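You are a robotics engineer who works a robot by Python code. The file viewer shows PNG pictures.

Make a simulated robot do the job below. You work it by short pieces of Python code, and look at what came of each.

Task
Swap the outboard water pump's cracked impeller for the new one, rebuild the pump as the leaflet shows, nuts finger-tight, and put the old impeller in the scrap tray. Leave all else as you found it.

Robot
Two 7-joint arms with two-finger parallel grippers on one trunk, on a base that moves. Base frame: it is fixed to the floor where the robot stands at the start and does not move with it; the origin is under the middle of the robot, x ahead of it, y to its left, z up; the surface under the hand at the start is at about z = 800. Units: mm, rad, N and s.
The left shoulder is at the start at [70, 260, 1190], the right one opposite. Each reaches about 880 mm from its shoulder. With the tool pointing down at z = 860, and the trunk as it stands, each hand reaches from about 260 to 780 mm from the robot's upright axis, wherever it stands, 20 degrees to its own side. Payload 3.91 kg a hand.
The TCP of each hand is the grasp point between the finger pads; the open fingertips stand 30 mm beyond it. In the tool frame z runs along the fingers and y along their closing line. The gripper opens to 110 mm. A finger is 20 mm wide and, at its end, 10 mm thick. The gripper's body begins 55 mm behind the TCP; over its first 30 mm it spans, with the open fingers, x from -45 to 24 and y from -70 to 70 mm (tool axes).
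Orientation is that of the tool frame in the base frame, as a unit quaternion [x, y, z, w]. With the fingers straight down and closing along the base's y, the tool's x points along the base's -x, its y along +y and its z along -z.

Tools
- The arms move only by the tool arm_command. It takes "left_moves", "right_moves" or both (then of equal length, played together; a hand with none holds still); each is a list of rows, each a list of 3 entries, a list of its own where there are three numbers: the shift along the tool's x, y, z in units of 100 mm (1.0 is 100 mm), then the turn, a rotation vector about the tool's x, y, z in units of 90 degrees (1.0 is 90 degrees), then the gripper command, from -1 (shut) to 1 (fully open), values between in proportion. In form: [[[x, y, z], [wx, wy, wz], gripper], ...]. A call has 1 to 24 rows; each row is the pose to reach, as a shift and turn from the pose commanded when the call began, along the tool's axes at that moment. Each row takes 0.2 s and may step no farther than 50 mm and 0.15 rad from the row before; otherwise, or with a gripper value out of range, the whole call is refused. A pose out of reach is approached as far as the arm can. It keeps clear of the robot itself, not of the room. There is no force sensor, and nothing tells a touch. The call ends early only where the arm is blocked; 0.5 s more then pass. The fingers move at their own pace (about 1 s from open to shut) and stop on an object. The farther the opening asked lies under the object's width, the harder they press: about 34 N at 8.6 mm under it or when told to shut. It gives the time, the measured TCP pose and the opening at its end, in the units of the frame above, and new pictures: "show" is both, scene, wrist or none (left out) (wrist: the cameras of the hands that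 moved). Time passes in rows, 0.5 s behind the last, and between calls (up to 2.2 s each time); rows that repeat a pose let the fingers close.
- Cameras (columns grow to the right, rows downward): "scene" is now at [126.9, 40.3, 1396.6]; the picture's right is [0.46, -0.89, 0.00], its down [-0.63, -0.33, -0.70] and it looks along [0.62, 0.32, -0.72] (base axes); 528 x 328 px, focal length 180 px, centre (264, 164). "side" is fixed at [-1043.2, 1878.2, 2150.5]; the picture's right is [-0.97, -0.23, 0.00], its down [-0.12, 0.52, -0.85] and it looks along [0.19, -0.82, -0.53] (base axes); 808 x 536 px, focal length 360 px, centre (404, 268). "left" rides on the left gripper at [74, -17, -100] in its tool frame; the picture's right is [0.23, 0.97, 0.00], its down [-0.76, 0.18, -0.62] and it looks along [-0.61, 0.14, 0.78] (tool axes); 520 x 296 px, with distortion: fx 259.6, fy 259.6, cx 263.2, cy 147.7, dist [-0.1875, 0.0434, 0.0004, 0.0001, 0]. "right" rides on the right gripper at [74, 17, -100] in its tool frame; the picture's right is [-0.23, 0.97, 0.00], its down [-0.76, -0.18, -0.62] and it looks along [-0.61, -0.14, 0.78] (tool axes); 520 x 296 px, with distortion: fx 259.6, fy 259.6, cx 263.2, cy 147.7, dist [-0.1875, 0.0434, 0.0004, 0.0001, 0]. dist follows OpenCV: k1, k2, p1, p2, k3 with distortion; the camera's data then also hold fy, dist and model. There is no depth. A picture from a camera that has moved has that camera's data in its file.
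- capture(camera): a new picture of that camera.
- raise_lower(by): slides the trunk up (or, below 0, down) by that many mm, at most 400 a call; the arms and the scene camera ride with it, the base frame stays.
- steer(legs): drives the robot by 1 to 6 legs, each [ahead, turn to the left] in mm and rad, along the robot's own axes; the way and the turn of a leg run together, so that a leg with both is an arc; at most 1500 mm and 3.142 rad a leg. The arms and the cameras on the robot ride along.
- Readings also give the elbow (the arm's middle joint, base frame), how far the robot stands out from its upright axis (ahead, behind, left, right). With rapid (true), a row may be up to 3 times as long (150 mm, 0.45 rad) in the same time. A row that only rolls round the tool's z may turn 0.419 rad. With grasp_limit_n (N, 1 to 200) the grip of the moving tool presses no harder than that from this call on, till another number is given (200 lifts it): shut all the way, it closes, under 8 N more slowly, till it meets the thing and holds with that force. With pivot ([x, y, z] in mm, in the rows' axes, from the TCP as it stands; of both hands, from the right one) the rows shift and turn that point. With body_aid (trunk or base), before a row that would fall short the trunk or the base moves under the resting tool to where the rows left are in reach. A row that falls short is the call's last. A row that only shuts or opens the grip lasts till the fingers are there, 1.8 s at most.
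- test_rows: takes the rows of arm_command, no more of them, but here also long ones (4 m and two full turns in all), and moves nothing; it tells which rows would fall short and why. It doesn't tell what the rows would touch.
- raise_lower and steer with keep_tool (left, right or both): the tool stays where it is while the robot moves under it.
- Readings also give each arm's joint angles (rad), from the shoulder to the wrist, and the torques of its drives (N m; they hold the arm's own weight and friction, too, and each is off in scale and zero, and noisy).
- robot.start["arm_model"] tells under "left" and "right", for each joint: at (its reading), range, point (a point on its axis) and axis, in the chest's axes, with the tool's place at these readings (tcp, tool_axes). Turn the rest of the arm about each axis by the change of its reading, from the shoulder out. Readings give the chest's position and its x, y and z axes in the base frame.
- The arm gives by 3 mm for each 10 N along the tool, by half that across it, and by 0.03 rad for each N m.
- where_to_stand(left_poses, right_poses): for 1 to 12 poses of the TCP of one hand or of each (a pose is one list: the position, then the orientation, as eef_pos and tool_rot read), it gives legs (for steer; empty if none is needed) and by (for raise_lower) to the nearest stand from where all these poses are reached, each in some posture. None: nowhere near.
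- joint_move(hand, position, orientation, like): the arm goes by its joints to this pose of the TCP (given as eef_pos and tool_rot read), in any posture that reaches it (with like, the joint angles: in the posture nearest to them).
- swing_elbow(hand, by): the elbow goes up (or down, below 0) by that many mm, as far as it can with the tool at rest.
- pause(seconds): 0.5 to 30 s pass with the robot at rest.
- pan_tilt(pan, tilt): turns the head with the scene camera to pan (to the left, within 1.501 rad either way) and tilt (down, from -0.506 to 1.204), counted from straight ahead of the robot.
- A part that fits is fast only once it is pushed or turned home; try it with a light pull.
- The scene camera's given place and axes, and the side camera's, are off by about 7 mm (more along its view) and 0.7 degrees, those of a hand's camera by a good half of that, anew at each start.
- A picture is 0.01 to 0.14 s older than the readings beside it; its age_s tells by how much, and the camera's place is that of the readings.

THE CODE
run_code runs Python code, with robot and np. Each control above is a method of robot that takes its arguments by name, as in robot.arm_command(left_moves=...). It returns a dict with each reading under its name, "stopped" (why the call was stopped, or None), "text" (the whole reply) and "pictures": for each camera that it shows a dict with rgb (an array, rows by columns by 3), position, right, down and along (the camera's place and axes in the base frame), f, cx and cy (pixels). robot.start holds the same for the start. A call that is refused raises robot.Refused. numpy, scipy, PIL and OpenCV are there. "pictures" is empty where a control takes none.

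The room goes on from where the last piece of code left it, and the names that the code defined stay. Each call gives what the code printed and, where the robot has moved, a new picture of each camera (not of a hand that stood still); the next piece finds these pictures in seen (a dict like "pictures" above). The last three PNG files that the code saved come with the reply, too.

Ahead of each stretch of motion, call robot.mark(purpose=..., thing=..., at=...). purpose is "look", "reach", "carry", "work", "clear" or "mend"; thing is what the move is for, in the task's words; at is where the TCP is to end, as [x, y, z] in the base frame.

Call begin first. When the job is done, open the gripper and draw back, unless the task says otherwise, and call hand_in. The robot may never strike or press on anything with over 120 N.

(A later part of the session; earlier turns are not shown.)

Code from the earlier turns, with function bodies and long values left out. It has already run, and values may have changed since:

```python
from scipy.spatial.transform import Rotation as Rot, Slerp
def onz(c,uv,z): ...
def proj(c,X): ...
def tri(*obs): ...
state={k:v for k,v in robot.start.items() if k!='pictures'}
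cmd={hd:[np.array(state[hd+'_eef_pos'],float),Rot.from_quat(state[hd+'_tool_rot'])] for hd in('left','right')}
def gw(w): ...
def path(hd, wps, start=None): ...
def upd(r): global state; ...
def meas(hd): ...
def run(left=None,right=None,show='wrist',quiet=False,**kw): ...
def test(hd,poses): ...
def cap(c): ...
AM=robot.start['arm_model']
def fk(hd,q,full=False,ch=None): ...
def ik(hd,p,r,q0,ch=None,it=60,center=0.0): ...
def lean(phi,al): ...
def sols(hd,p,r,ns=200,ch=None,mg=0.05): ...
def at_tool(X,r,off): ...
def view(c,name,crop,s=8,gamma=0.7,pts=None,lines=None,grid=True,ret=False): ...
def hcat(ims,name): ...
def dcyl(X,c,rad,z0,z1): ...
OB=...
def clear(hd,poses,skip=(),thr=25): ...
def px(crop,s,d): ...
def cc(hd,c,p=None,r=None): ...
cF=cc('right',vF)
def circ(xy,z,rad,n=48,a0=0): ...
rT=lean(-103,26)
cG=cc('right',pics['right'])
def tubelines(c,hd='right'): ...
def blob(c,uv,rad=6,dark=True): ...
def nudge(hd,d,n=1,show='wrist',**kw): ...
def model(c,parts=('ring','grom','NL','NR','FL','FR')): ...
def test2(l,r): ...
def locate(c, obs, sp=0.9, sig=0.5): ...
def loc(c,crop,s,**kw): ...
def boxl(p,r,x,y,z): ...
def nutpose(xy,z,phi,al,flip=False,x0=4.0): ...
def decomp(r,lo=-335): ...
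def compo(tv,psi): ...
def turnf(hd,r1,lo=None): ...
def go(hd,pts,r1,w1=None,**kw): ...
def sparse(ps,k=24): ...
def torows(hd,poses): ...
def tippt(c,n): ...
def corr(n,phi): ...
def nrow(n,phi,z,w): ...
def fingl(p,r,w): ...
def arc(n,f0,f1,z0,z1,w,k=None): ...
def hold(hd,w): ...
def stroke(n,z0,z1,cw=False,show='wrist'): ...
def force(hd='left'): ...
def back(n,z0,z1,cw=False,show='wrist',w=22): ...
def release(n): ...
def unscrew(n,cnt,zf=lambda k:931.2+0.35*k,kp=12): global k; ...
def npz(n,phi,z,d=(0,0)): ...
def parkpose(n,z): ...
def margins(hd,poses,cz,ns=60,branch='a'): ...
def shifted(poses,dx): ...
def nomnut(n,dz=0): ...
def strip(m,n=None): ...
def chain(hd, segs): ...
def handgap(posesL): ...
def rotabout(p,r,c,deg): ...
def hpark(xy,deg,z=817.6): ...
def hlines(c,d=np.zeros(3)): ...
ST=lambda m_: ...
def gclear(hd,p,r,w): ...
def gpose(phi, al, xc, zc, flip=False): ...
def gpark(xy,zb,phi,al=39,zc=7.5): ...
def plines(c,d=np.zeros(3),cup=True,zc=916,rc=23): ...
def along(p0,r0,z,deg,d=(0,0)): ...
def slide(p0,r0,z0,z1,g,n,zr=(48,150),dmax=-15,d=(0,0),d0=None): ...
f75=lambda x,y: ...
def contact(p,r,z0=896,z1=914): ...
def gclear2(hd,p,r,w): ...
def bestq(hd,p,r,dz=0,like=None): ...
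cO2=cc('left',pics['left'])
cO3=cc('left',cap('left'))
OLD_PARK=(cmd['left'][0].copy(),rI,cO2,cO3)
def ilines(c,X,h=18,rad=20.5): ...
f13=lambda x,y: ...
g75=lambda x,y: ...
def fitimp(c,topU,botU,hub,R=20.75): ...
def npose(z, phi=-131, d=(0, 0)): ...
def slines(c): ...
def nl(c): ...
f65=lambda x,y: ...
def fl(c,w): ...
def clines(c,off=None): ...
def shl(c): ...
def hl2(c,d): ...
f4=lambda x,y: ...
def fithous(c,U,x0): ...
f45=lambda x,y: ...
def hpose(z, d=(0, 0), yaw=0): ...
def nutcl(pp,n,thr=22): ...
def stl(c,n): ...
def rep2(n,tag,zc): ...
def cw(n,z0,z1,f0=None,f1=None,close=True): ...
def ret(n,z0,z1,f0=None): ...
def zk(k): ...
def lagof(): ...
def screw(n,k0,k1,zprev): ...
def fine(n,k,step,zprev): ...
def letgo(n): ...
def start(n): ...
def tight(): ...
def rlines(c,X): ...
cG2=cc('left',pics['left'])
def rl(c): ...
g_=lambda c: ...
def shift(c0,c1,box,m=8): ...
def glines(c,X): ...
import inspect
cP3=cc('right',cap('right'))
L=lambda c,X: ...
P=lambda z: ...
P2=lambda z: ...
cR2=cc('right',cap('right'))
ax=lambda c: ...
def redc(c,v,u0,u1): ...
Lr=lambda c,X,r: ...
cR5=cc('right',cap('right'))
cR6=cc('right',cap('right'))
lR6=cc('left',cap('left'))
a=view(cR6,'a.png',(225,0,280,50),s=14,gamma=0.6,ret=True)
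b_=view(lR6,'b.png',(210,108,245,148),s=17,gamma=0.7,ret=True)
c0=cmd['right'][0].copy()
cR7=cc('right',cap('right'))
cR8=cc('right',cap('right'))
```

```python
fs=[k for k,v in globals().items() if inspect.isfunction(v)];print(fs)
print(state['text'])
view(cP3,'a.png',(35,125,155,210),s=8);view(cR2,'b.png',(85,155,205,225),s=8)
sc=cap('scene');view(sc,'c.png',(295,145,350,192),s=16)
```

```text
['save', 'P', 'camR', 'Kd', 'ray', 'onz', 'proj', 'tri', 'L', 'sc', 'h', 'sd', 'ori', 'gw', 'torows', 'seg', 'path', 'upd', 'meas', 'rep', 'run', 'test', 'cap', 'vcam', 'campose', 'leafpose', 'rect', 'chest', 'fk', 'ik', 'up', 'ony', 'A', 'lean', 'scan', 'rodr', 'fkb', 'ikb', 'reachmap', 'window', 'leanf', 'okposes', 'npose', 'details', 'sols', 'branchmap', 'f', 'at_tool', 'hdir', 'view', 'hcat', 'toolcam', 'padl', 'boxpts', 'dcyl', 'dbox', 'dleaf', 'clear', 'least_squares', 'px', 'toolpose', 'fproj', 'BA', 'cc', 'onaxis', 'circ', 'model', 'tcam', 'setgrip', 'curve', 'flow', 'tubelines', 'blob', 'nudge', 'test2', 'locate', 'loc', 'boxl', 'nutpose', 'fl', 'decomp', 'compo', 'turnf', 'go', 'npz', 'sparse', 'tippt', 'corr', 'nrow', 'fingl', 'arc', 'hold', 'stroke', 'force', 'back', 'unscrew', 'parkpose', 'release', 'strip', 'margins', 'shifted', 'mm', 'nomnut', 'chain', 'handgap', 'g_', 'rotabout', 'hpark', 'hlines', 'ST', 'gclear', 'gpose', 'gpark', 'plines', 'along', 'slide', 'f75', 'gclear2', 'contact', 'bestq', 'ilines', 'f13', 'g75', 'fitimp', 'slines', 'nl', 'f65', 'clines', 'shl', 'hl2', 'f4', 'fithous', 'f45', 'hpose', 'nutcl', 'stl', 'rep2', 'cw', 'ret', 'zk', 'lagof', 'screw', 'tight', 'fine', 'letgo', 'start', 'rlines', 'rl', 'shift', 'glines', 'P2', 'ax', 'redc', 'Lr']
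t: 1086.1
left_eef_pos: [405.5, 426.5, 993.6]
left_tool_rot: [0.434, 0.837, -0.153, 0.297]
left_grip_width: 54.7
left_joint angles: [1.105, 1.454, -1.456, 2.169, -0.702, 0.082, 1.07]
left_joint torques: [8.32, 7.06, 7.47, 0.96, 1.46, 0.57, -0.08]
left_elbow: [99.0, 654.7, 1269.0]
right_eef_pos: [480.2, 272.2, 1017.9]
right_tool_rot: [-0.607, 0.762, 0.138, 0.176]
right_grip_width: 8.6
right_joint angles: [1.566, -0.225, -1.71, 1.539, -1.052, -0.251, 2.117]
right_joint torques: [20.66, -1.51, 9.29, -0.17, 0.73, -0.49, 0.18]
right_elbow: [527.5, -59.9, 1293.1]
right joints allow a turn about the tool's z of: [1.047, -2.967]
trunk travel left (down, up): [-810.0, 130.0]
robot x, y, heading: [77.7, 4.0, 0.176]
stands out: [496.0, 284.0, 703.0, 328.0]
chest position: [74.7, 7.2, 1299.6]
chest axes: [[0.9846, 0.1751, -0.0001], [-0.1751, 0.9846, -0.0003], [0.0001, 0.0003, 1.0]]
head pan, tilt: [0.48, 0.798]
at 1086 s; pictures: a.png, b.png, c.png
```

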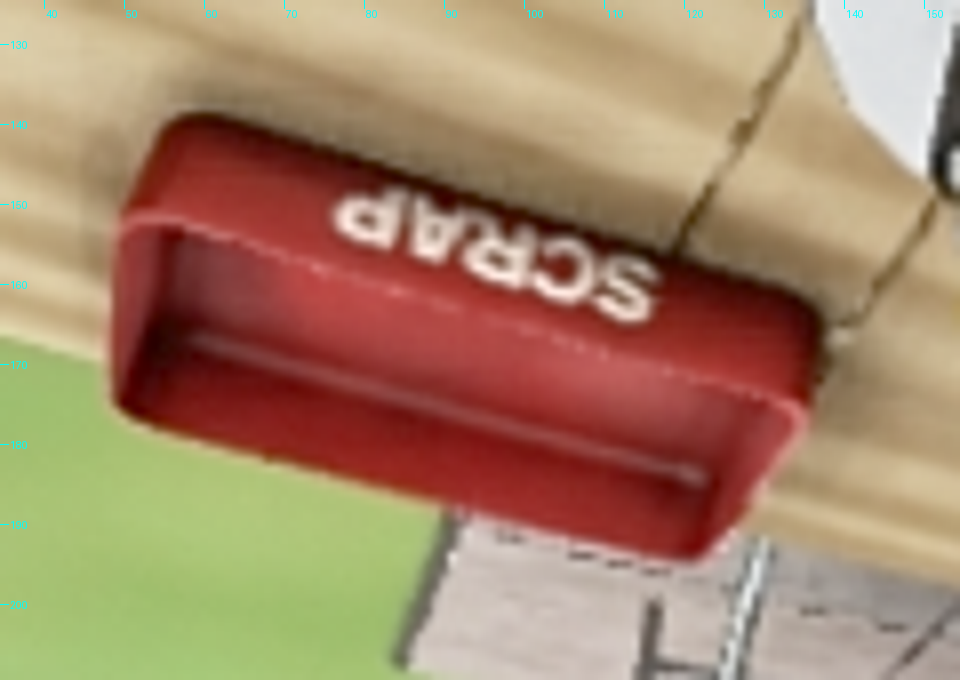

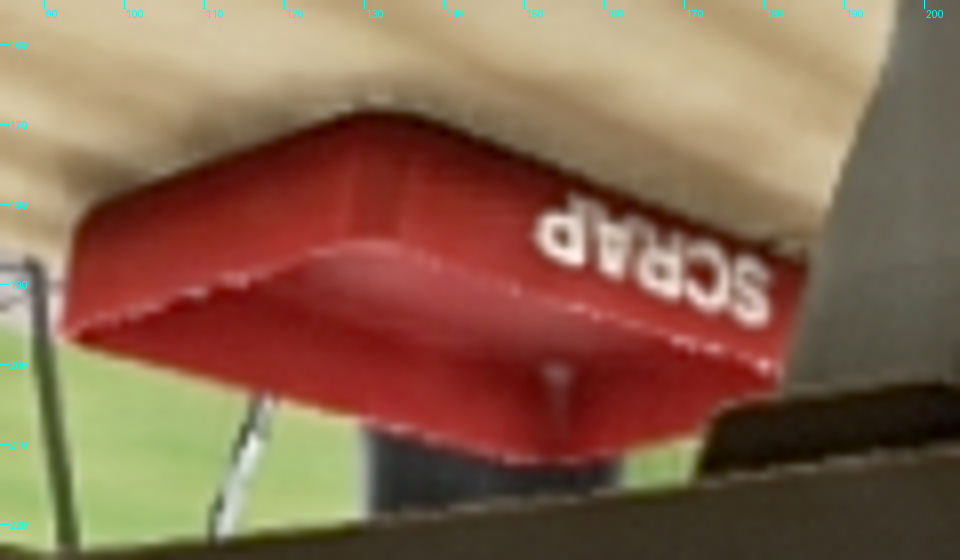

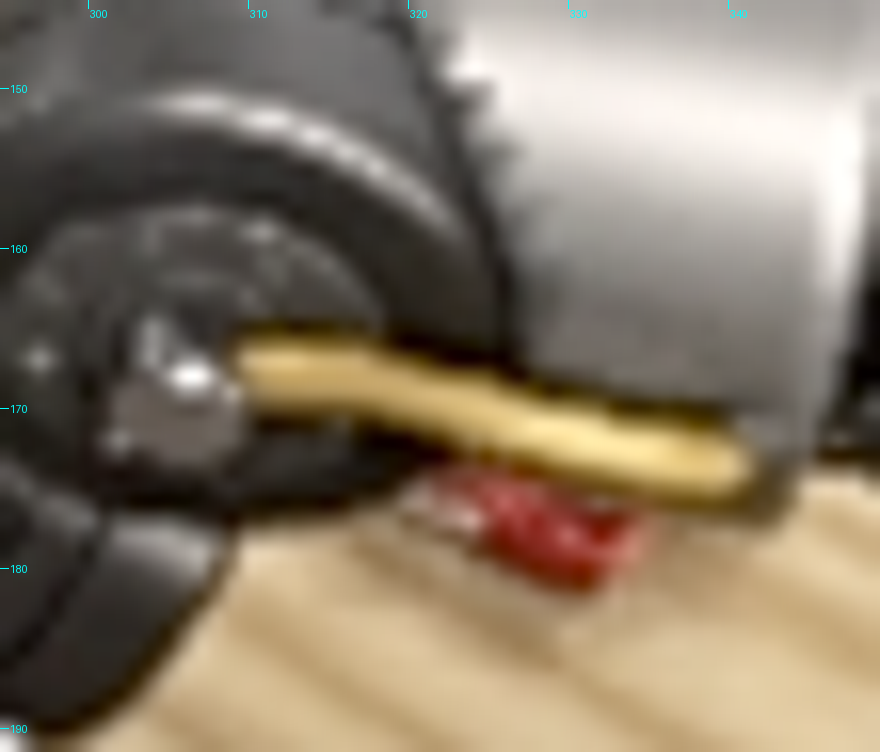

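```python
prs={'nearR rim':((51.5,151.5),(130,184.7)),'farR rim':((49.8,176),(92.5,197)),'farL rim':((122,194),(153.5,212)),'nearR foot':((58,138.8),(131.5,168.2))}
for k,(u1,u2) in prs.items(): print(k,tri((cP3,u1),(cR2,u2)))
for z in (826,830,834):
    print(z,[onz(cP3,u,z).round(0) for u in((51.5,151.5),(49.8,176),(122,194),(134.5,175.5))])
print([onz(cP3,u,799.5).round(0) for u in((58,138.8),(136,163))],[onz(cR2,u,799.5).round(0) for u in((131.5,168.2),(95,180.5))])
print(OLD_PARK[0],OLD_PARK[1].as_matrix().round(2))
```

```text
nearR rim (array([842.04, 150.39, 829.26]), [0.69, 0.69])
farR rim (array([940.75, 151.1 , 830.18]), [1.26, 1.26])
farL rim (array([942.23, 293.3 , 828.46]), [1.65, 1.65])
nearR foot (array([844.61, 151.8 , 802.04]), [0.68, 0.68])
826 [array([847., 150., 826.]), array([948., 151., 826.]), array([944., 294., 826.]), array([847., 293., 826.])]
830 [array([839., 151., 830.]), array([938., 152., 830.]), array([934., 292., 830.]), array([839., 292., 830.])]
834 [array([831., 152., 834.]), array([928., 153., 834.]), array([925., 291., 834.]), array([831., 290., 834.])]
[array([848., 151., 800.]), array([848., 291., 800.])] [array([851., 157., 800.]), array([948., 155., 800.])]
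[417.23 576.03 842.38] [[-0.78  0.    0.62]
 [ 0.    1.    0.  ]
 [-0.62  0.   -0.78]]
at 1086 s; pictures: none, as the robot has not moved
```

```python
ql=np.array(state['left_joint angles']);pos,Rt,pts,axs=fk('left',ql,True);print(pts.round(0),np.linalg.norm(pts[-1]-pos),np.linalg.norm(pts[-2]-pos));print(AM['left']['range'])
OB['tube']=lambda X:dcyl(X,(482.4,279.4),4.5,915,1026) if False else np.hypot(np.clip(np.hypot(X[:,0]-482.4,X[:,1]-279.4)-4.5,0,None),np.clip(X[:,2]-1026,0,None))
OB.pop('gromP',None)
def trayd(X):
    # distance to the tray's walls
    dx=np.abs(X[:,0]-891);dy=np.abs(X[:,1]-221.5);q=np.c_[dx-52,dy-73.5];sd_=np.linalg.norm(np.clip(q,0,None),axis=1)+np.minimum(q.max(1),0)
    return np.hypot(np.clip(np.abs(sd_)-2,0,None),np.clip(X[:,2]-830,0,None))
OB['tray']=trayd
def stand(fw,dh,cz):
    x,y,h=state['robot x, y, heading'];h2=h+dh
    if abs(dh)>1e-6: x+=fw/dh*(np.sin(h2)-np.sin(h));y-=fw/dh*(np.cos(h2)-np.cos(h))
    else: x+=fw*np.cos(h);y+=fw*np.sin(h)
    return np.array([x-3,y+3,cz]),Rot.from_euler('z',h2).as_matrix()
def armclear(pts):
    S,E,W=pts[1],pts[3],pts[5];t=np.linspace(0,1,25)[:,None];X=np.vstack([S+(E-S)*t,E+(W-E)*t])
    return min(OB[k](X).min()-60 for k in('shaft','tube','leaf'))
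for fw,dh in ((0,0),(0,-0.3),(0,-0.5),(0,-0.7),(0,-0.9),(80,-0.3),(80,0)):
  for cz in (1290,1200):
    for phi,al in((180,38.5),(165,38.5),(150,38.5),(165,25),(150,25)):
        r=lean(phi,al);p=np.array([885,221,838.])
        Q,pp=sols('left',p,r,ch=stand(fw,dh,cz),mg=0.03)
        k=(Q[:,2]<0)&(Q[:,0]>0.3)&(Q[:,1]<1.57) if len(Q) else []
        if len(Q) and k.any():
            ac=np.array([armclear(x) for x in pp[k]]);print(fw,dh,cz,phi,al,k.sum(),'q4',Q[k][:,3].mean().round(2),'q7',Q[k][:,6].min().round(1),Q[k][:,6].max().round(1),'clear',ac.min().round(0),ac.max().round(0))
```

```text
[[ 111.  204. 1300.]
 [  98.  275. 1300.]
 [  90.  388. 1294.]
 [ 100.  654. 1269.]
 [ 304.  559. 1203.]
 [ 335.  525. 1142.]
 [ 355.  497. 1099.]] 134.99988095154296 189.99981698945282
[[-1.15192, 2.96706], [-0.40143, 2.56563], [-2.56563, 2.56563], [0.03491, 2.51327], [-1.46608, 1.46608], [-2.00713, 2.00713], [-3.00197, 3.00197]]
0 -0.3 1290 180 38.5 83 q4 0.68 q7 0.1 2.6 clear -62.0 31.0
0 -0.3 1290 165 38.5 68 q4 0.62 q7 0.2 2.4 clear -63.0 26.0
0 -0.3 1290 150 38.5 70 q4 0.38 q7 -0.0 2.2 clear -40.0 18.0
0 -0.3 1200 180 38.5 84 q4 0.97 q7 0.2 2.7 clear -64.0 33.0
0 -0.3 1200 165 38.5 73 q4 0.94 q7 0.4 2.4 clear -60.0 34.0
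0 -0.3 1200 150 38.5 70 q4 0.81 q7 0.4 2.2 clear -29.0 35.0
0 -0.3 1200 165 25 73 q4 0.49 q7 0.3 2.4 clear -64.0 35.0
0 -0.3 1200 150 25 75 q4 0.29 q7 0.2 2.1 clear -54.0 29.0
0 -0.5 1290 180 38.5 76 q4 1.05 q7 0.6 2.7 clear -62.0 70.0
0 -0.5 1290 165 38.5 68 q4 1.01 q7 0.5 2.4 clear -49.0 62.0
0 -0.5 1290 150 38.5 74 q4 0.9 q7 0.4 2.1 clear -29.0 36.0
0 -0.5 1290 165 25 67 q4 0.76 q7 0.6 2.4 clear -55.0 74.0
0 -0.5 1290 150 25 61 q4 0.63 q7 0.4 2.1 clear -34.0 56.0
0 -0.5 1200 180 38.5 65 q4 1.25 q7 0.9 2.7 clear -46.0 64.0
0 -0.5 1200 165 38.5 68 q4 1.22 q7 0.9 2.3 clear -27.0 54.0
0 -0.5 1200 150 38.5 65 q4 1.13 q7 0.7 2.1 clear -10.0 28.0
0 -0.5 1200 165 25 53 q4 0.97 q7 1.0 2.4 clear -36.0 65.0
0 -0.5 1200 150 25 63 q4 0.88 q7 0.7 2.1 clear -33.0 48.0
0 -0.7 1290 180 38.5 58 q4 1.27 q7 1.0 2.6 clear -36.0 84.0
0 -0.7 1290 165 38.5 68 q4 1.25 q7 1.0 2.3 clear -8.0 57.0
0 -0.7 1290 150 38.5 73 q4 1.16 q7 0.8 2.0 clear 0.0 32.0
0 -0.7 1290 165 25 62 q4 1.06 q7 1.0 2.4 clear -26.0 68.0
0 -0.7 1290 150 25 66 q4 0.98 q7 0.7 2.1 clear -22.0 51.0
0 -0.7 1200 180 38.5 54 q4 1.46 q7 1.5 2.6 clear -12.0 72.0
0 -0.7 1200 165 38.5 69 q4 1.44 q7 1.4 2.2 clear 7.0 46.0
0 -0.7 1200 150 38.5 51 q4 1.35 q7 1.1 2.0 clear 3.0 22.0
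0 -0.7 1200 165 25 51 q4 1.24 q7 1.3 2.3 clear -22.0 57.0
0 -0.7 1200 150 25 59 q4 1.16 q7 1.1 2.0 clear -17.0 40.0
0 -0.9 1290 180 38.5 44 q4 1.43 q7 2.0 2.5 clear 52.0 82.0
0 -0.9 1290 165 38.5 44 q4 1.39 q7 1.8 2.2 clear 43.0 56.0
0 -0.9 1290 150 38.5 26 q4 1.31 q7 1.6 2.0 clear 21.0 33.0
0 -0.9 1290 165 25 42 q4 1.27 q7 1.6 2.3 clear 47.0 66.0
0 -0.9 1290 150 25 43 q4 1.2 q7 1.4 2.0 clear 34.0 50.0
0 -0.9 1200 180 38.5 31 q4 1.61 q7 2.2 2.4 clear 49.0 63.0
0 -0.9 1200 165 38.5 44 q4 1.59 q7 1.9 2.1 clear 35.0 40.0
0 -0.9 1200 150 38.5 38 q4 1.51 q7 1.7 1.8 clear 14.0 17.0
0 -0.9 1200 165 25 36 q4 1.43 q7 1.9 2.1 clear 37.0 48.0
0 -0.9 1200 150 25 43 q4 1.38 q7 1.5 1.9 clear 23.0 33.0
80 -0.3 1290 180 38.5 86 q4 1.22 q7 0.1 2.7 clear -59.0 80.0
80 -0.3 1290 165 38.5 81 q4 1.2 q7 0.4 2.4 clear -49.0 52.0
80 -0.3 1290 150 38.5 77 q4 1.12 q7 0.4 2.1 clear -25.0 26.0
80 -0.3 1290 165 25 77 q4 1.0 q7 0.5 2.4 clear -54.0 63.0
80 -0.3 1290 150 25 60 q4 0.94 q7 0.4 2.2 clear -35.0 45.0
80 -0.3 1200 180 38.5 86 q4 1.41 q7 -0.1 2.8 clear -59.0 73.0
80 -0.3 1200 165 38.5 60 q4 1.4 q7 0.8 2.4 clear -28.0 45.0
80 -0.3 1200 150 38.5 71 q4 1.34 q7 0.8 2.1 clear -1.0 18.0
80 -0.3 1200 165 25 53 q4 1.19 q7 1.3 2.5 clear -10.0 55.0
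80 -0.3 1200 150 25 70 q4 1.13 q7 0.9 2.2 clear -23.0 38.0
80 0 1290 180 38.5 82 q4 0.65 q7 -0.3 2.6 clear -64.0 26.0
80 0 1290 165 38.5 92 q4 0.62 q7 -0.2 2.4 clear -65.0 27.0
80 0 1290 150 38.5 87 q4 0.3 q7 -0.1 2.1 clear -43.0 23.0
80 0 1290 165 25 76 q4 0.18 q7 -0.3 -0.2 clear -2.0 -2.0
80 0 1200 180 38.5 118 q4 0.96 q7 -0.5 2.7 clear -63.0 34.0
80 0 1200 165 38.5 83 q4 0.93 q7 -0.2 2.5 clear -61.0 38.0
80 0 1200 150 38.5 71 q4 0.81 q7 0.0 2.2 clear -48.0 32.0
80 0 1200 165 25 80 q4 0.48 q7 -0.4 2.4 clear -62.0 35.0
80 0 1200 150 25 70 q4 0.31 q7 -0.1 2.2 clear -57.0 31.0
at 1086 s; pictures: none, as the robot has not moved
```

```python
robot.mark(purpose='work',thing='copper tube',at=[float(c0[0]),float(c0[1]),1013.0])
run(right=path('right',[dict(p=[c0[0],c0[1],1012.5],n=1)]),show='none')
s0=np.array([c0[0],c0[1],1016.0]);upT=s0-rT.apply([0,0,48])
robot.mark(purpose='clear',thing='copper tube',at=[float(x) for x in upT])
Q=path('right',[dict(p=s0,w=30,n=1),dict(w=30,n=1),dict(p=s0-rT.apply([0,0,18]),n=1),dict(p=upT,n=1)])
print(clear('right',Q))
run(right=Q)
cS1=cc('right',cap('right'));lS1=cc('left',cap('left'))
view(cS1,'a.png',(90,0,330,170),s=5);view(lS1,'b.png',(170,90,320,215),s=6)
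for z in (1023,1025.5,1028): print(z,proj(cS1,np.array([[482.38,279.37,z]])))
```

```text
right t 1086.6 pos [ 480.   271.7 1017.8] err [-2.1  0.2  5.3] rerr(deg) [-0.04 -0.33  0.  ] w 8.6 q [ 1.56 -0.23 -1.71  1.54 -1.05 -0.26  2.12] tau [16.53 -0.44  6.17  0.4   0.24 -0.04  0.17] stopped None
{('fing', 'tube'): (9.0, 0), ('body', 'shaft'): (19.7, 1)}
right t 1087.9 pos [ 477.9  251.8 1059.7] err [0.53 0.8  0.56] rerr(deg) [-0.09 -0.05 -0.1 ] w 30.1 q [ 1.63 -0.17 -1.64  1.66 -1.13 -0.22  2.2 ] tau [20.82 -0.87  9.03 -0.68  0.67 -0.47  0.18] stopped None
1023 [267.59 111.01]
1025.5 [268.02 114.26]
1028 [268.47 117.56]
at 1088 s; pictures: scene, right, side, a.png, b.png
```

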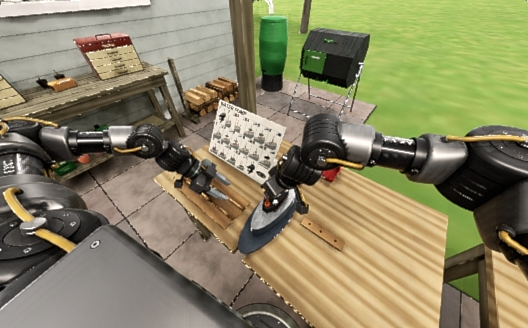

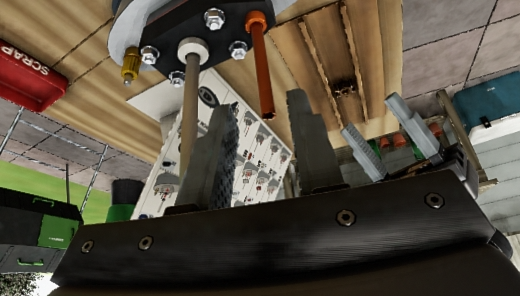

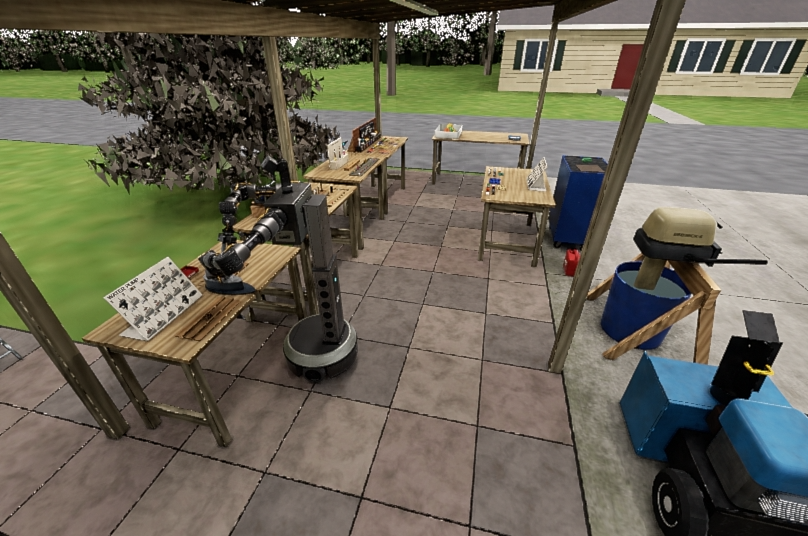

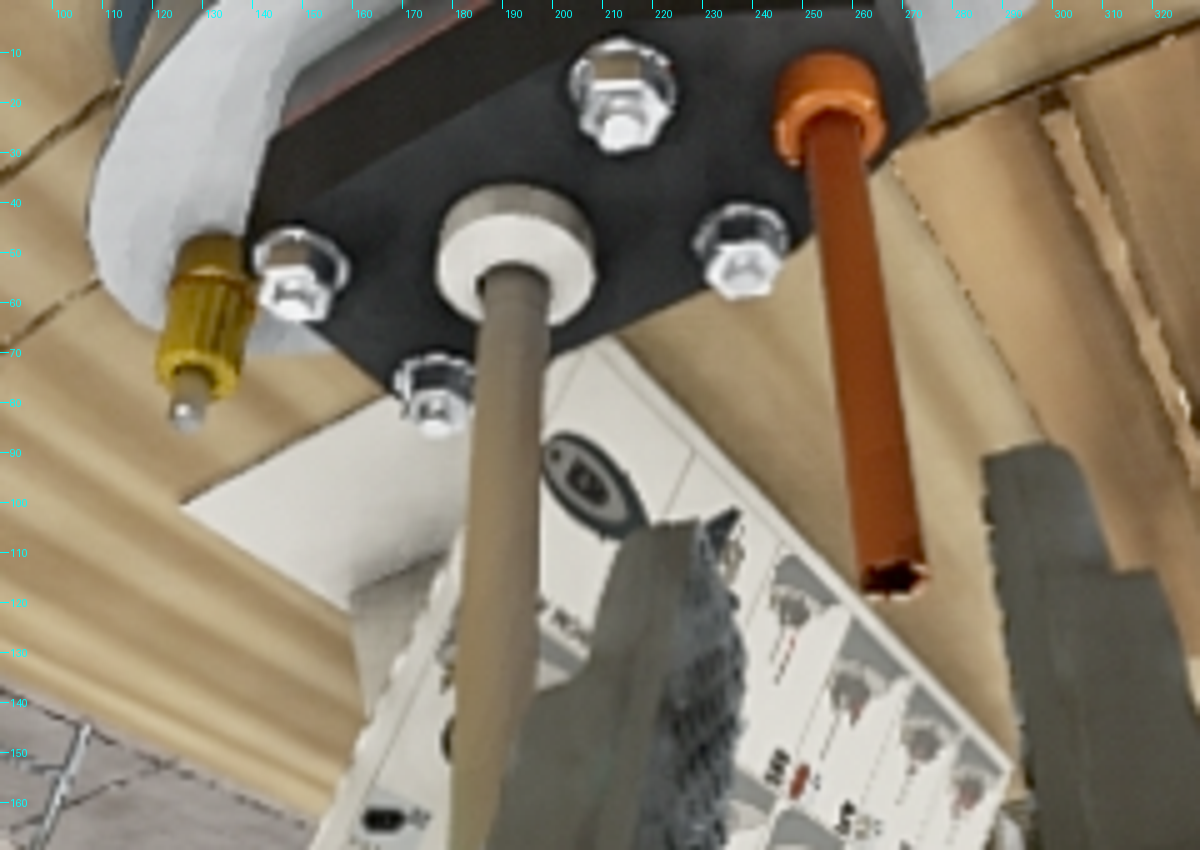

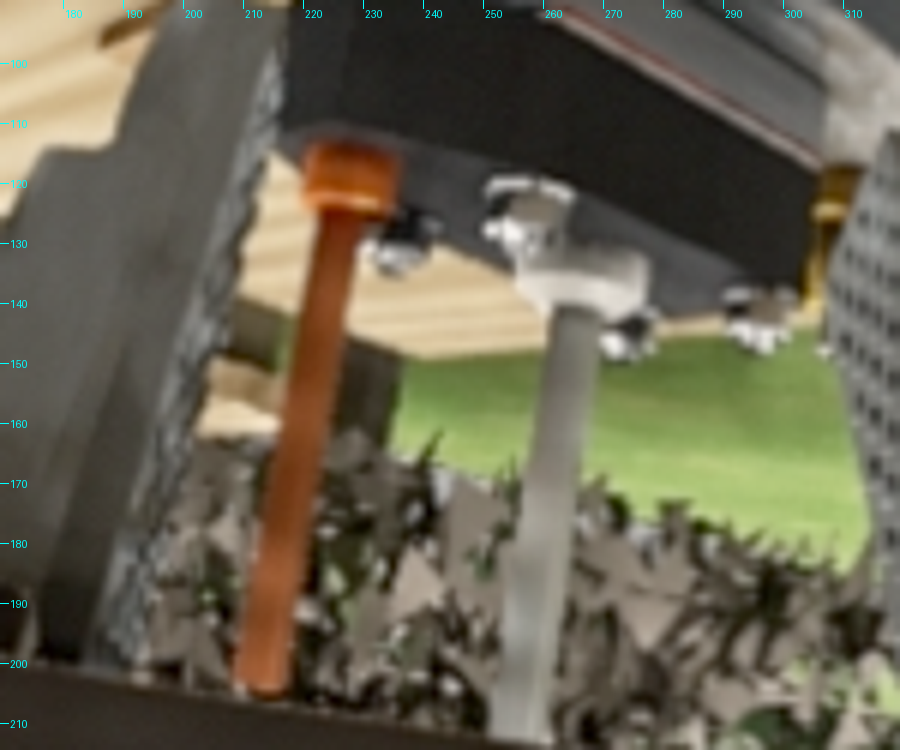

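```python
pO=np.array(OLD_PARK[0]);rI=OLD_PARK[1];preO=pO-rI.apply([0,0,32])
QL=go('left',[[400,500,960],preO+[-3,-6,25],preO],rI,58,rspan=(0,0.85))
QR=go('right',[upT+[-6,-50,20],[455,20,1075]],rT,110,wspan=(0.25,0.9))
print(len(QL),clear('left',QL),test('left',QL));print(len(QR),clear('right',QR),test('right',QR))
# the later carry
Qc=[(pO+[0,0,z],lean(a,38.5),gw(0)) for z,a in((40,180),(120,180),(200,178),(270,175))]
print(test('left',QL+[(pO,rI,gw(0))]+Qc))
for z in (0,120,200,270): print(z,bestq('left',pO+[0,0,z],rI,like=ql))
```

```text
9 {('fing', 'board'): (23.2, 8), ('fing', 'oldP'): (17.3, 8)} every row is in reach
8 {} every row is in reach
every row is in reach
0 (np.float64(0.7), array([ 0.32,  1.36, -1.12,  1.82, -0.12, -0.33,  1.39]))
120 (np.float64(0.44), array([ 1.57,  1.58, -2.12,  2.07, -0.38, -0.35,  1.61]))
200 (np.float64(0.34), array([ 1.91,  1.67, -2.07,  2.17, -0.79, -0.3 ,  1.76]))
270 (np.float64(0.3), array([ 2.48,  1.69, -2.26,  2.22, -1.17, -0.19,  1.91]))
at 1088 s; pictures: scene, side
```

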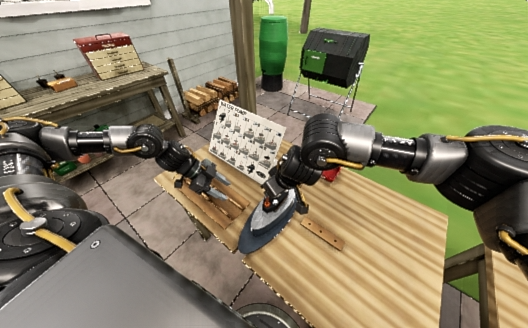

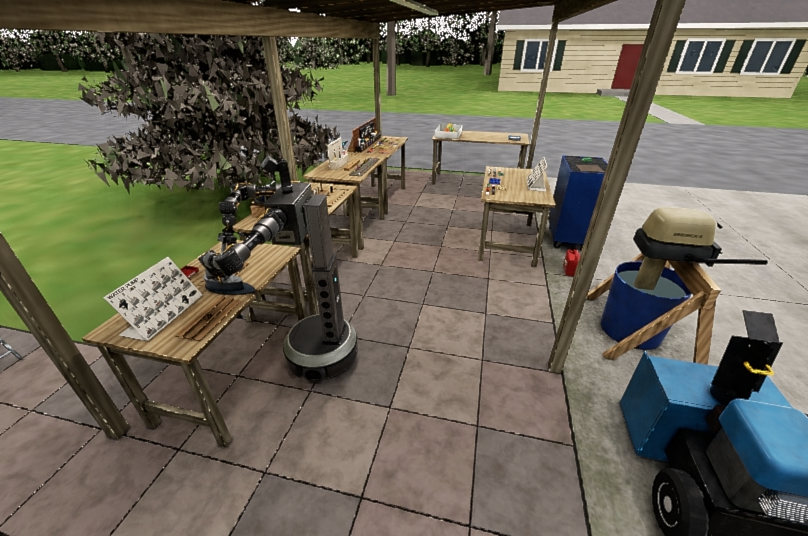

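```python
robot.mark(purpose='reach',thing='old impeller',at=[float(x) for x in pO])
run(left=QL,right=QR)
cT1=cc('left',cap('left'));print(cT1['tp'],cO2['tp'],cO3['tp'])
il=lambda c,X:[proj(c,circ(X,807.7+17.8,20.7)),proj(c,circ(X,807.7+17.8,6))]
X0=np.array([427,575.])
hcat([view(cT1,'a.png',(200,30,330,170),s=5,gamma=0.55,lines=il(cT1,X0),ret=True),view(cO3,'a.png',(200,30,330,170),s=5,gamma=0.55,lines=il(cO3,X0),ret=True)],'a.png')
```

```text
left t 1090.4 pos [400.3 575.7 867.8] err [ 2.99 -0.33  0.37] rerr(deg) [0.22 0.07 0.08] w 57.1 q [ 0.78  1.45 -1.67  1.91 -0.02 -0.35  1.45] tau [ 7.32 12.36  6.31  1.54  1.4   0.26 -0.02] stopped None
right t 1090.4 pos [ 452.6   23.  1077.9] err [-2.4  3.   2.9] rerr(deg) [-0.07  0.14 -0.22] w 109.8 q [ 1.68  0.36 -1.61  2.44 -1.21 -0.28  2.45] tau [17.63 -0.59  7.04 -1.27  0.66 -0.57  0.25] stopped None
[399.6  574.91 867.52] [417.61 573.92 843.64] [416.06 574.64 841.24]
at 1090 s; pictures: scene, right, left, side, a.png
```

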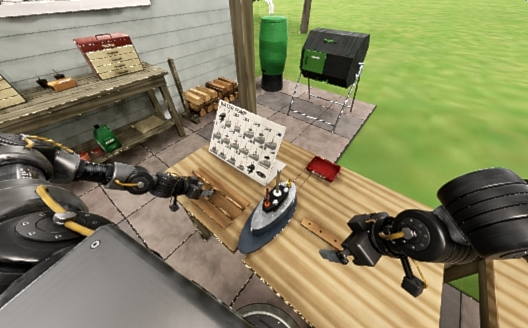

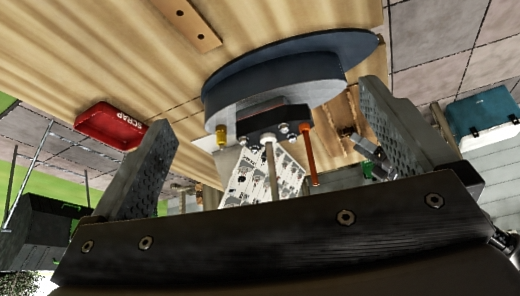

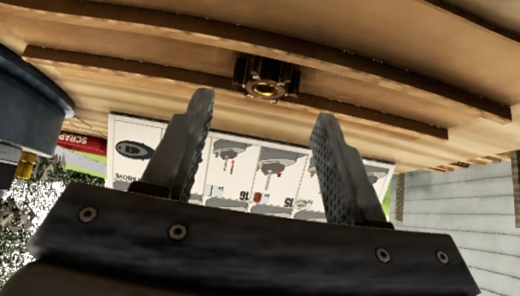

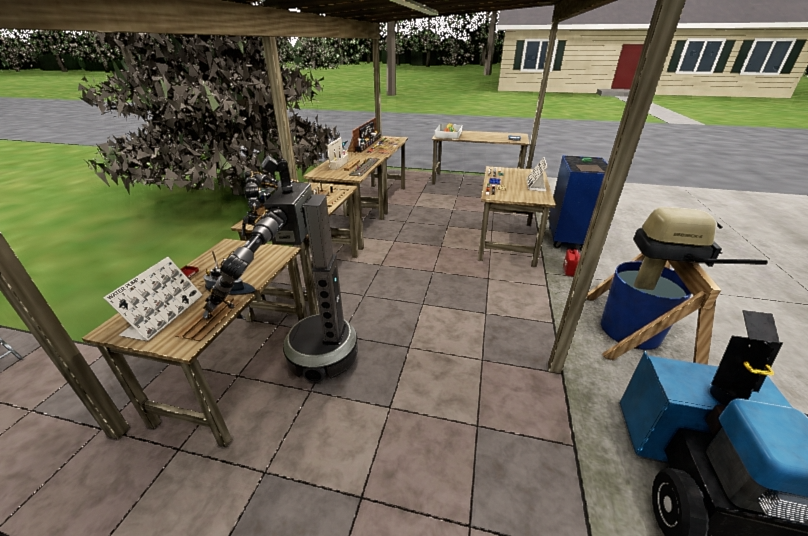

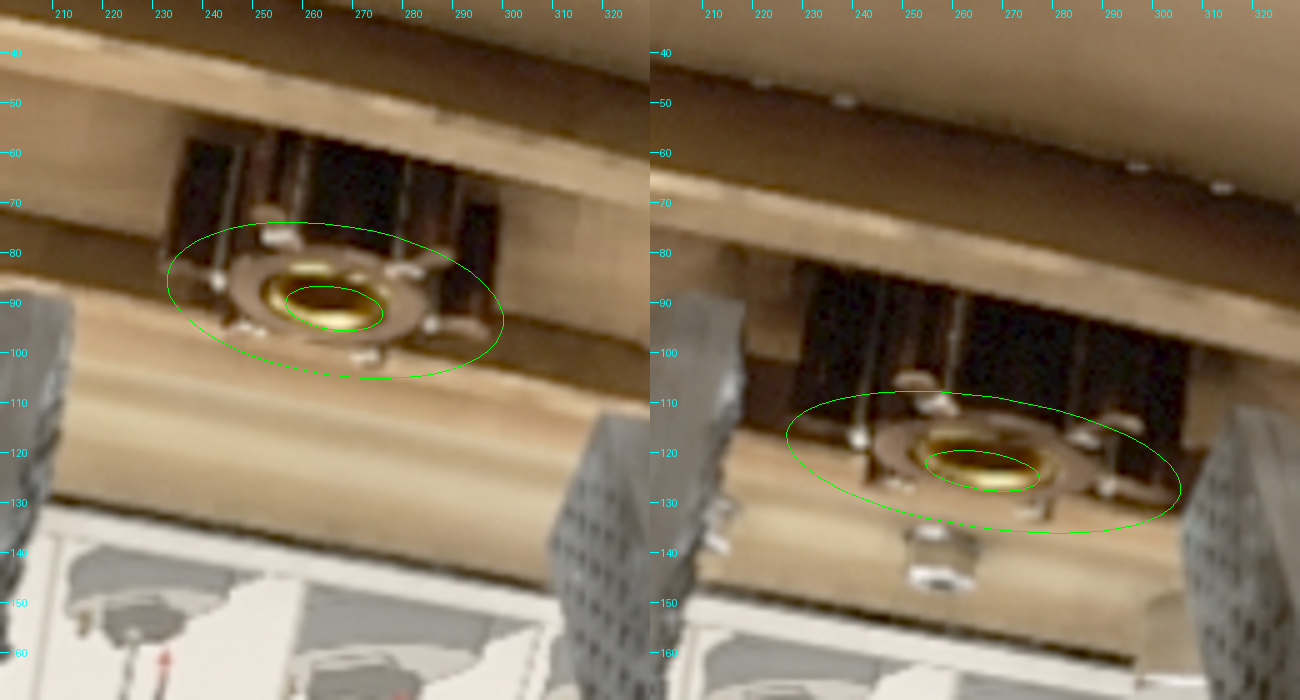

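```python
pg=pO+[-1.2,-0.8,-0.5]
robot.mark(purpose='reach',thing='old impeller',at=[float(x) for x in pg])
run(left=go('left',[pg],rI,52)+[(pg,rI,gw(0))],grasp_limit_n=34)
cT2=cc('left',cap('left'));print(cT2['tp'])
hcat([view(c_,'a.png',(200,60,330,170),s=5,gamma=0.55,ret=True) for c_ in (cT2,cO2)],'a.png')
```

```text
left t 1092.1 pos [417.6 575.6 842.6] err [1.57 0.37 0.72] rerr(deg) [0.11 0.07 0.04] w 41.7 q [ 0.76  1.37 -1.66  1.82 -0.01 -0.34  1.45] tau [ 7.66 13.07  6.    1.49  1.47  0.31 -0.03] stopped None
[417.37 575.21 842.72]
at 1092 s; pictures: scene, left, side, a.png
```

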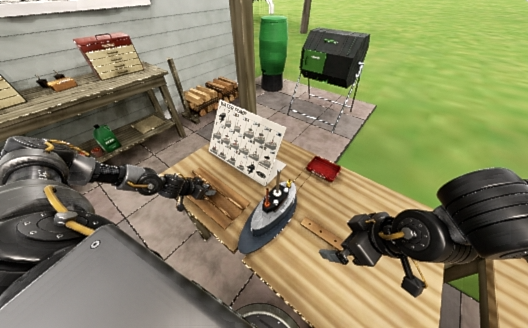

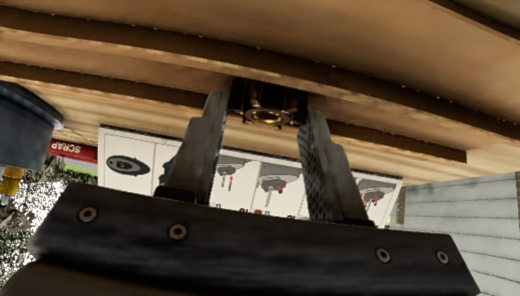

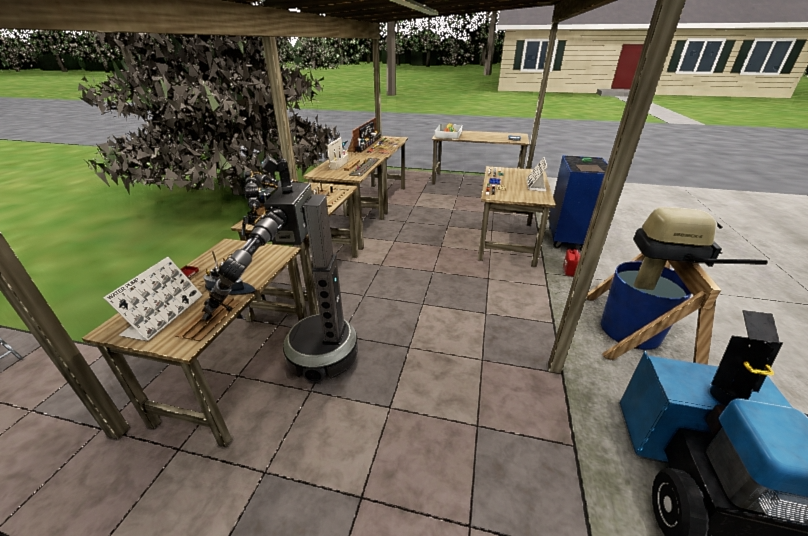

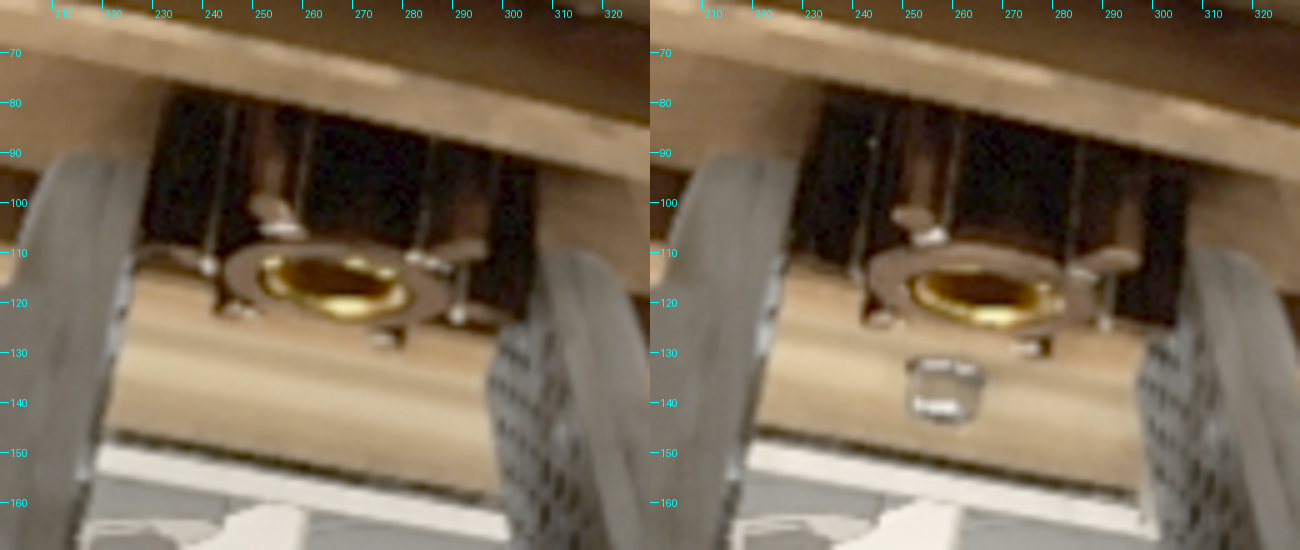

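```python
offO=rI.inv().apply(np.array([426.5,575.2,807.7])-cT2['tp']);print('bottom centre in tool',offO)
Cp=np.array([470,560,1112.]);rC=lean(180,38.5)
QC=go('left',[pg+[0,0,70],Cp],rC)
print(len(QC),clear('left',QC,skip=('oldP','board')),test('left',QC))
q=np.array(state['left_joint angles'])
for p,r,g in QC: q,e,_=ik('left',p,r,q,center=0.02)
print(q.round(2),e)
bx=np.array([77.,5,0])
for dh in(-0.7,-0.8):
    sw=[(Rot.from_euler('z',a).apply(Cp-bx)+bx,Rot.from_euler('z',a)*rC,gw(42)) for a in np.linspace(0,dh,25)]
    print(dh,'sweep',clear('left',sw,skip=('oldP',),thr=70),sw[-1][0].round(0))
    ch=stand(0,dh,1295)
    for phi in(160,170,178):
        rS=lean(phi,38.5);pS=at_tool([890,215,803],rS,offO)
        Q_,pp=sols('left',pS,rS,ch=ch,mg=0.03);k=(Q_[:,2]<0)&(Q_[:,0]>0.3)&(Q_[:,1]<1.57)
        ez=pp[k][:,3,2]-1295;ac=np.array([armclear(x) for x in pp[k]]);o=np.argsort(ez)[::max(1,k.sum()//8)]
        print(' ',phi,pS.round(0),[(int(ez[i]),int(ac[i]),round(Q_[k][i,1],2)) for i in o],clear('left',[(pS,rS,gw(52))],thr=60))
```

```text
bottom centre in tool [14.66 -0.01 33.09]
9 {} every row is in reach
[ 1.27  1.49 -1.14  2.14 -1.08 -0.24  1.97] 0.00030212198361317645
-0.7 sweep {('cam', 'shaft'): (63.1, 20)} [ 735.  176. 1112.]
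  160 [881. 218. 838.] [(-241, 0, np.float64(0.8)), (-205, 19, np.float64(0.92)), (-170, 35, np.float64(1.02)), (-127, 37, np.float64(1.09)), (-108, 39, np.float64(1.09)), (-86, 42, np.float64(1.06)), (-64, 47, np.float64(1.0)), (-55, 50, np.float64(0.96)), (-52, 51, np.float64(0.95))] {('fing', 'table'): (9.3, 0), ('fing', 'tray'): (16.2, 0), ('body', 'tray'): (36.1, 0), ('cam', 'table'): (46.0, 0), ('cam', 'unit'): (57.7, 0)}
  170 [881. 217. 838.] [(-269, -24, np.float64(0.69)), (-229, 1, np.float64(0.85)), (-210, 10, np.float64(0.91)), (-165, 30, np.float64(1.02)), (-139, 43, np.float64(1.06)), (-108, 55, np.float64(1.06)), (-84, 60, np.float64(1.03)), (-62, 66, np.float64(0.97)), (-50, 70, np.float64(0.92))] {('fing', 'table'): (9.3, 0), ('fing', 'tray'): (20.9, 0), ('body', 'tray'): (36.1, 0), ('cam', 'table'): (46.0, 0), ('cam', 'unit'): (57.1, 0)}
  178 [881. 215. 838.] [(-275, -35, np.float64(0.66)), (-245, -14, np.float64(0.78)), (-219, 0, np.float64(0.87)), (-187, 14, np.float64(0.96)), (-157, 29, np.float64(1.01)), (-126, 46, np.float64(1.04)), (-99, 60, np.float64(1.03)), (-68, 77, np.float64(0.96)), (-48, 85, np.float64(0.88))] {('fing', 'table'): (9.3, 0), ('fing', 'tray'): (23.7, 0), ('body', 'tray'): (36.7, 0), ('cam', 'table'): (46.0, 0)}
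-0.8 sweep {('cam', 'shaft'): (63.5, 17)} [ 749.  110. 1112.]
  160 [881. 218. 838.] [(-158, 36, np.float64(1.14)), (-134, 36, np.float64(1.19)), (-121, 37, np.float64(1.21)), (-91, 40, np.float64(1.23)), (-70, 44, np.float64(1.2)), (-59, 46, np.float64(1.16)), (-49, 50, np.float64(1.12)), (-48, 50, np.float64(1.11)), (-47, 51, np.float64(1.11))] {('fing', 'table'): (9.3, 0), ('fing', 'tray'): (16.2, 0), ('body', 'tray'): (36.1, 0), ('cam', 'table'): (46.0, 0), ('cam', 'unit'): (57.7, 0)}
  170 [881. 217. 838.] [(-153, 38, np.float64(1.14)), (-123, 52, np.float64(1.2)), (-86, 57, np.float64(1.2)), (-63, 62, np.float64(1.15)), (-56, 65, np.float64(1.13)), (-50, 67, np.float64(1.11)), (-46, 68, np.float64(1.09)), (-45, 69, np.float64(1.08)), (-44, 69, np.float64(1.08))] {('fing', 'table'): (9.3, 0), ('fing', 'tray'): (20.9, 0), ('body', 'tray'): (36.1, 0), ('cam', 'table'): (46.0, 0), ('cam', 'unit'): (57.1, 0)}
  178 [881. 215. 838.] [(-179, 20, np.float64(1.06)), (-140, 41, np.float64(1.15)), (-115, 54, np.float64(1.18)), (-90, 68, np.float64(1.18)), (-73, 73, np.float64(1.15)), (-51, 80, np.float64(1.08)), (-45, 83, np.float64(1.05)), (-44, 84, np.float64(1.05)), (-43, 84, np.float64(1.04))] {('fing', 'table'): (9.3, 0), ('fing', 'tray'): (23.7, 0), ('body', 'tray'): (36.7, 0), ('cam', 'table'): (46.0, 0)}
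at 1092 s; pictures: scene, side
```

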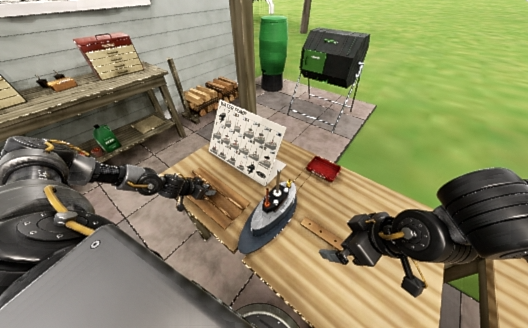

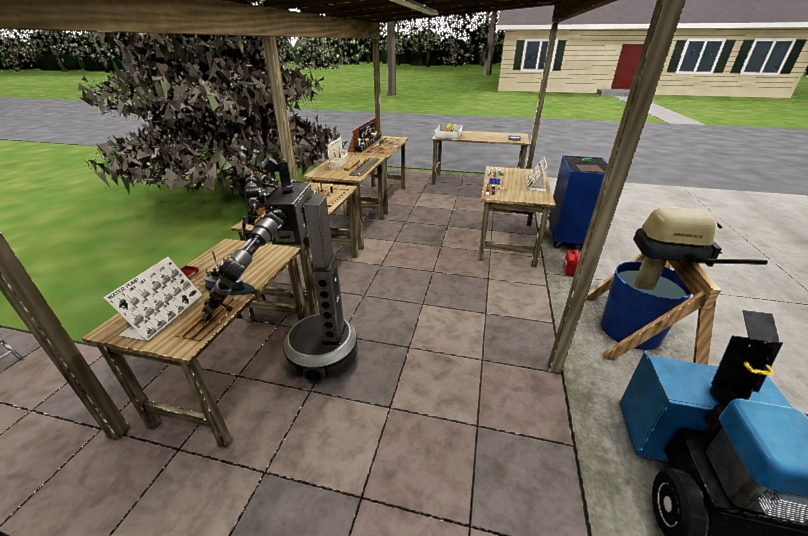

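```python
robot.mark(purpose='carry',thing='old impeller',at=[881.0,217.0,838.0])
run(left=QC)
cT3=cc('left',cap('left'));print(state['left_elbow'],state['right_elbow'],state['chest position'],shift(cT2,cT3,(240,100,295,128)))
pos,Rt,pts,axs=fk('left',np.array(state['left_joint angles']),True)
print(min(armclear(Rot.from_euler('z',a).apply(pts-bx)+bx) for a in np.linspace(0,-0.78,20)))
view(cT3,'a.png',(200,60,330,170),s=7,gamma=0.6)
```

```text
left t 1094.3 pos [ 469.3  562.2 1111.3] err [-0.7  2.2 -0.7] rerr(deg) [0.11 0.07 0.04] w 41.7 q [ 1.25  1.49 -1.12  2.14 -1.08 -0.24  1.97] tau [ 8.74  4.69  8.59 -0.99  1.51  0.02 -0.05] stopped None
[94.1, 654.8, 1292.6] [561.9, -277.0, 1340.9] [76.0, 5.7, 1299.8] (array([0., 0.]), 0.8)
149.2689008529849
at 1094 s; pictures: scene, left, side, a.png
```

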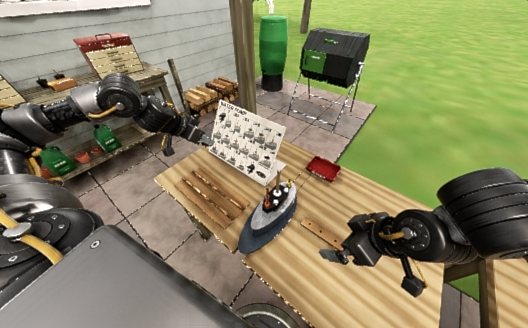

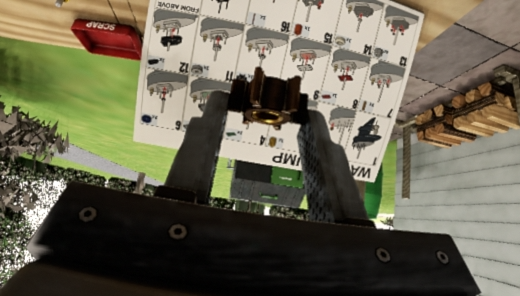

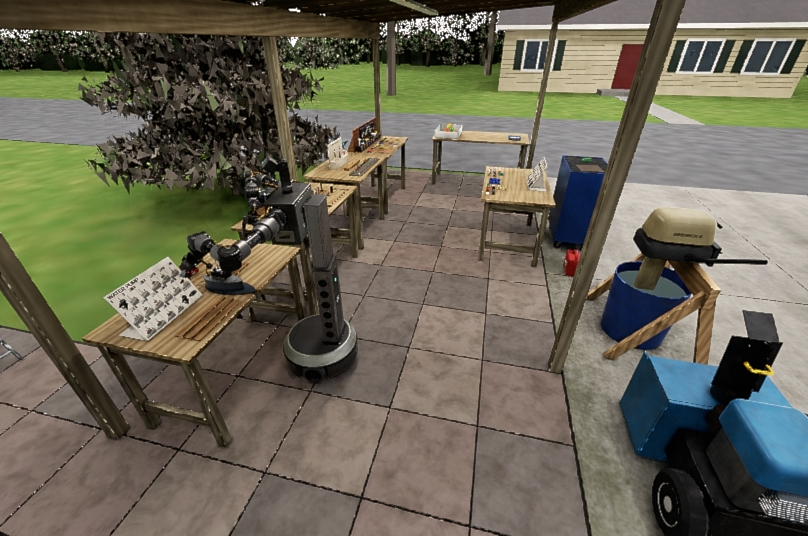

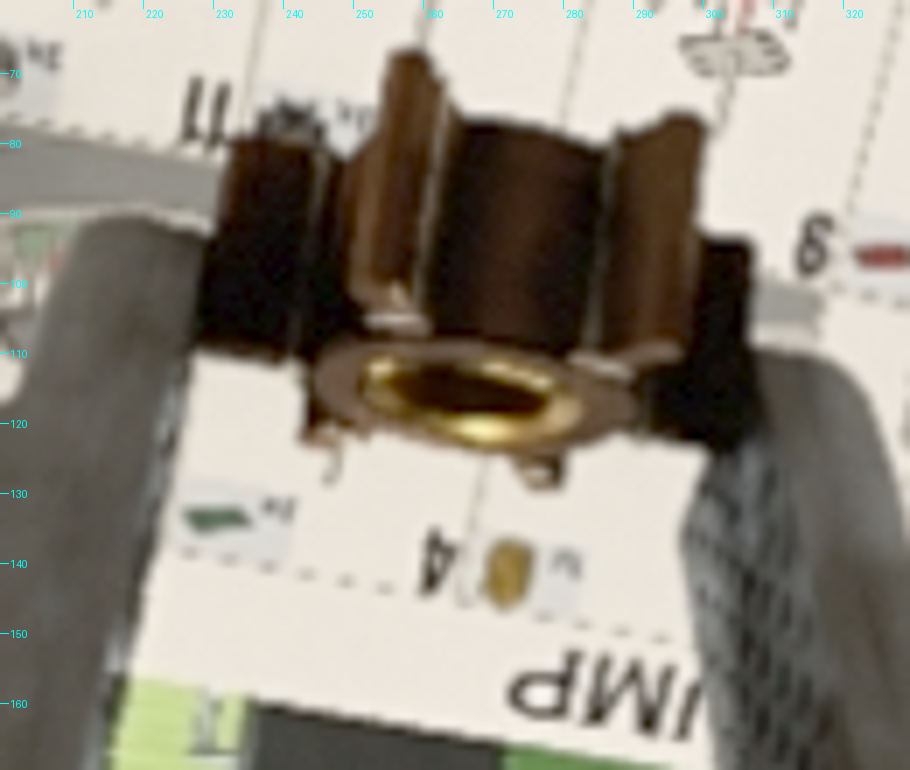

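```python
h0=np.array(state['robot x, y, heading'])
r=upd(robot.steer(legs=[[0,-0.78]]));print(r['stopped'],state['robot x, y, heading'])
h1=np.array(state['robot x, y, heading']);Rz=Rot.from_euler('z',h1[2]-h0[2])
for hd in('left','right'):
    p_,r_=cmd[hd];cmd[hd]=[Rz.apply(p_-np.r_[h0[:2],0])+np.r_[h1[:2],0],Rz*r_];print(hd,cmd[hd][0].round(1),meas(hd)[0],np.degrees((meas(hd)[1]*cmd[hd][1].inv()).as_rotvec()).round(2))
cT4=cc('left',cap('left'));print(state['left_grip_width'])
rim=np.array([[839,148,830],[943,148,830],[943,295,830],[839,295,830],[839,148,830.]])
view(cT4,'a.png',(0,0,520,296),s=2.5,lines=[proj(cT4,rim)],grid=False)
```

```text
None [75.9, 6.2, -0.595]
left [ 744.7  131.6 1112. ] [ 746.4  128.6 1111.6] [ 0.18 -0.12  0.08]
right [ 357.7 -245.2 1075. ] [ 357.6 -245.7 1077.9] [-0.1   0.33 -0.28]
41.7
at 1097 s; pictures: scene, right, left, side, a.png
```

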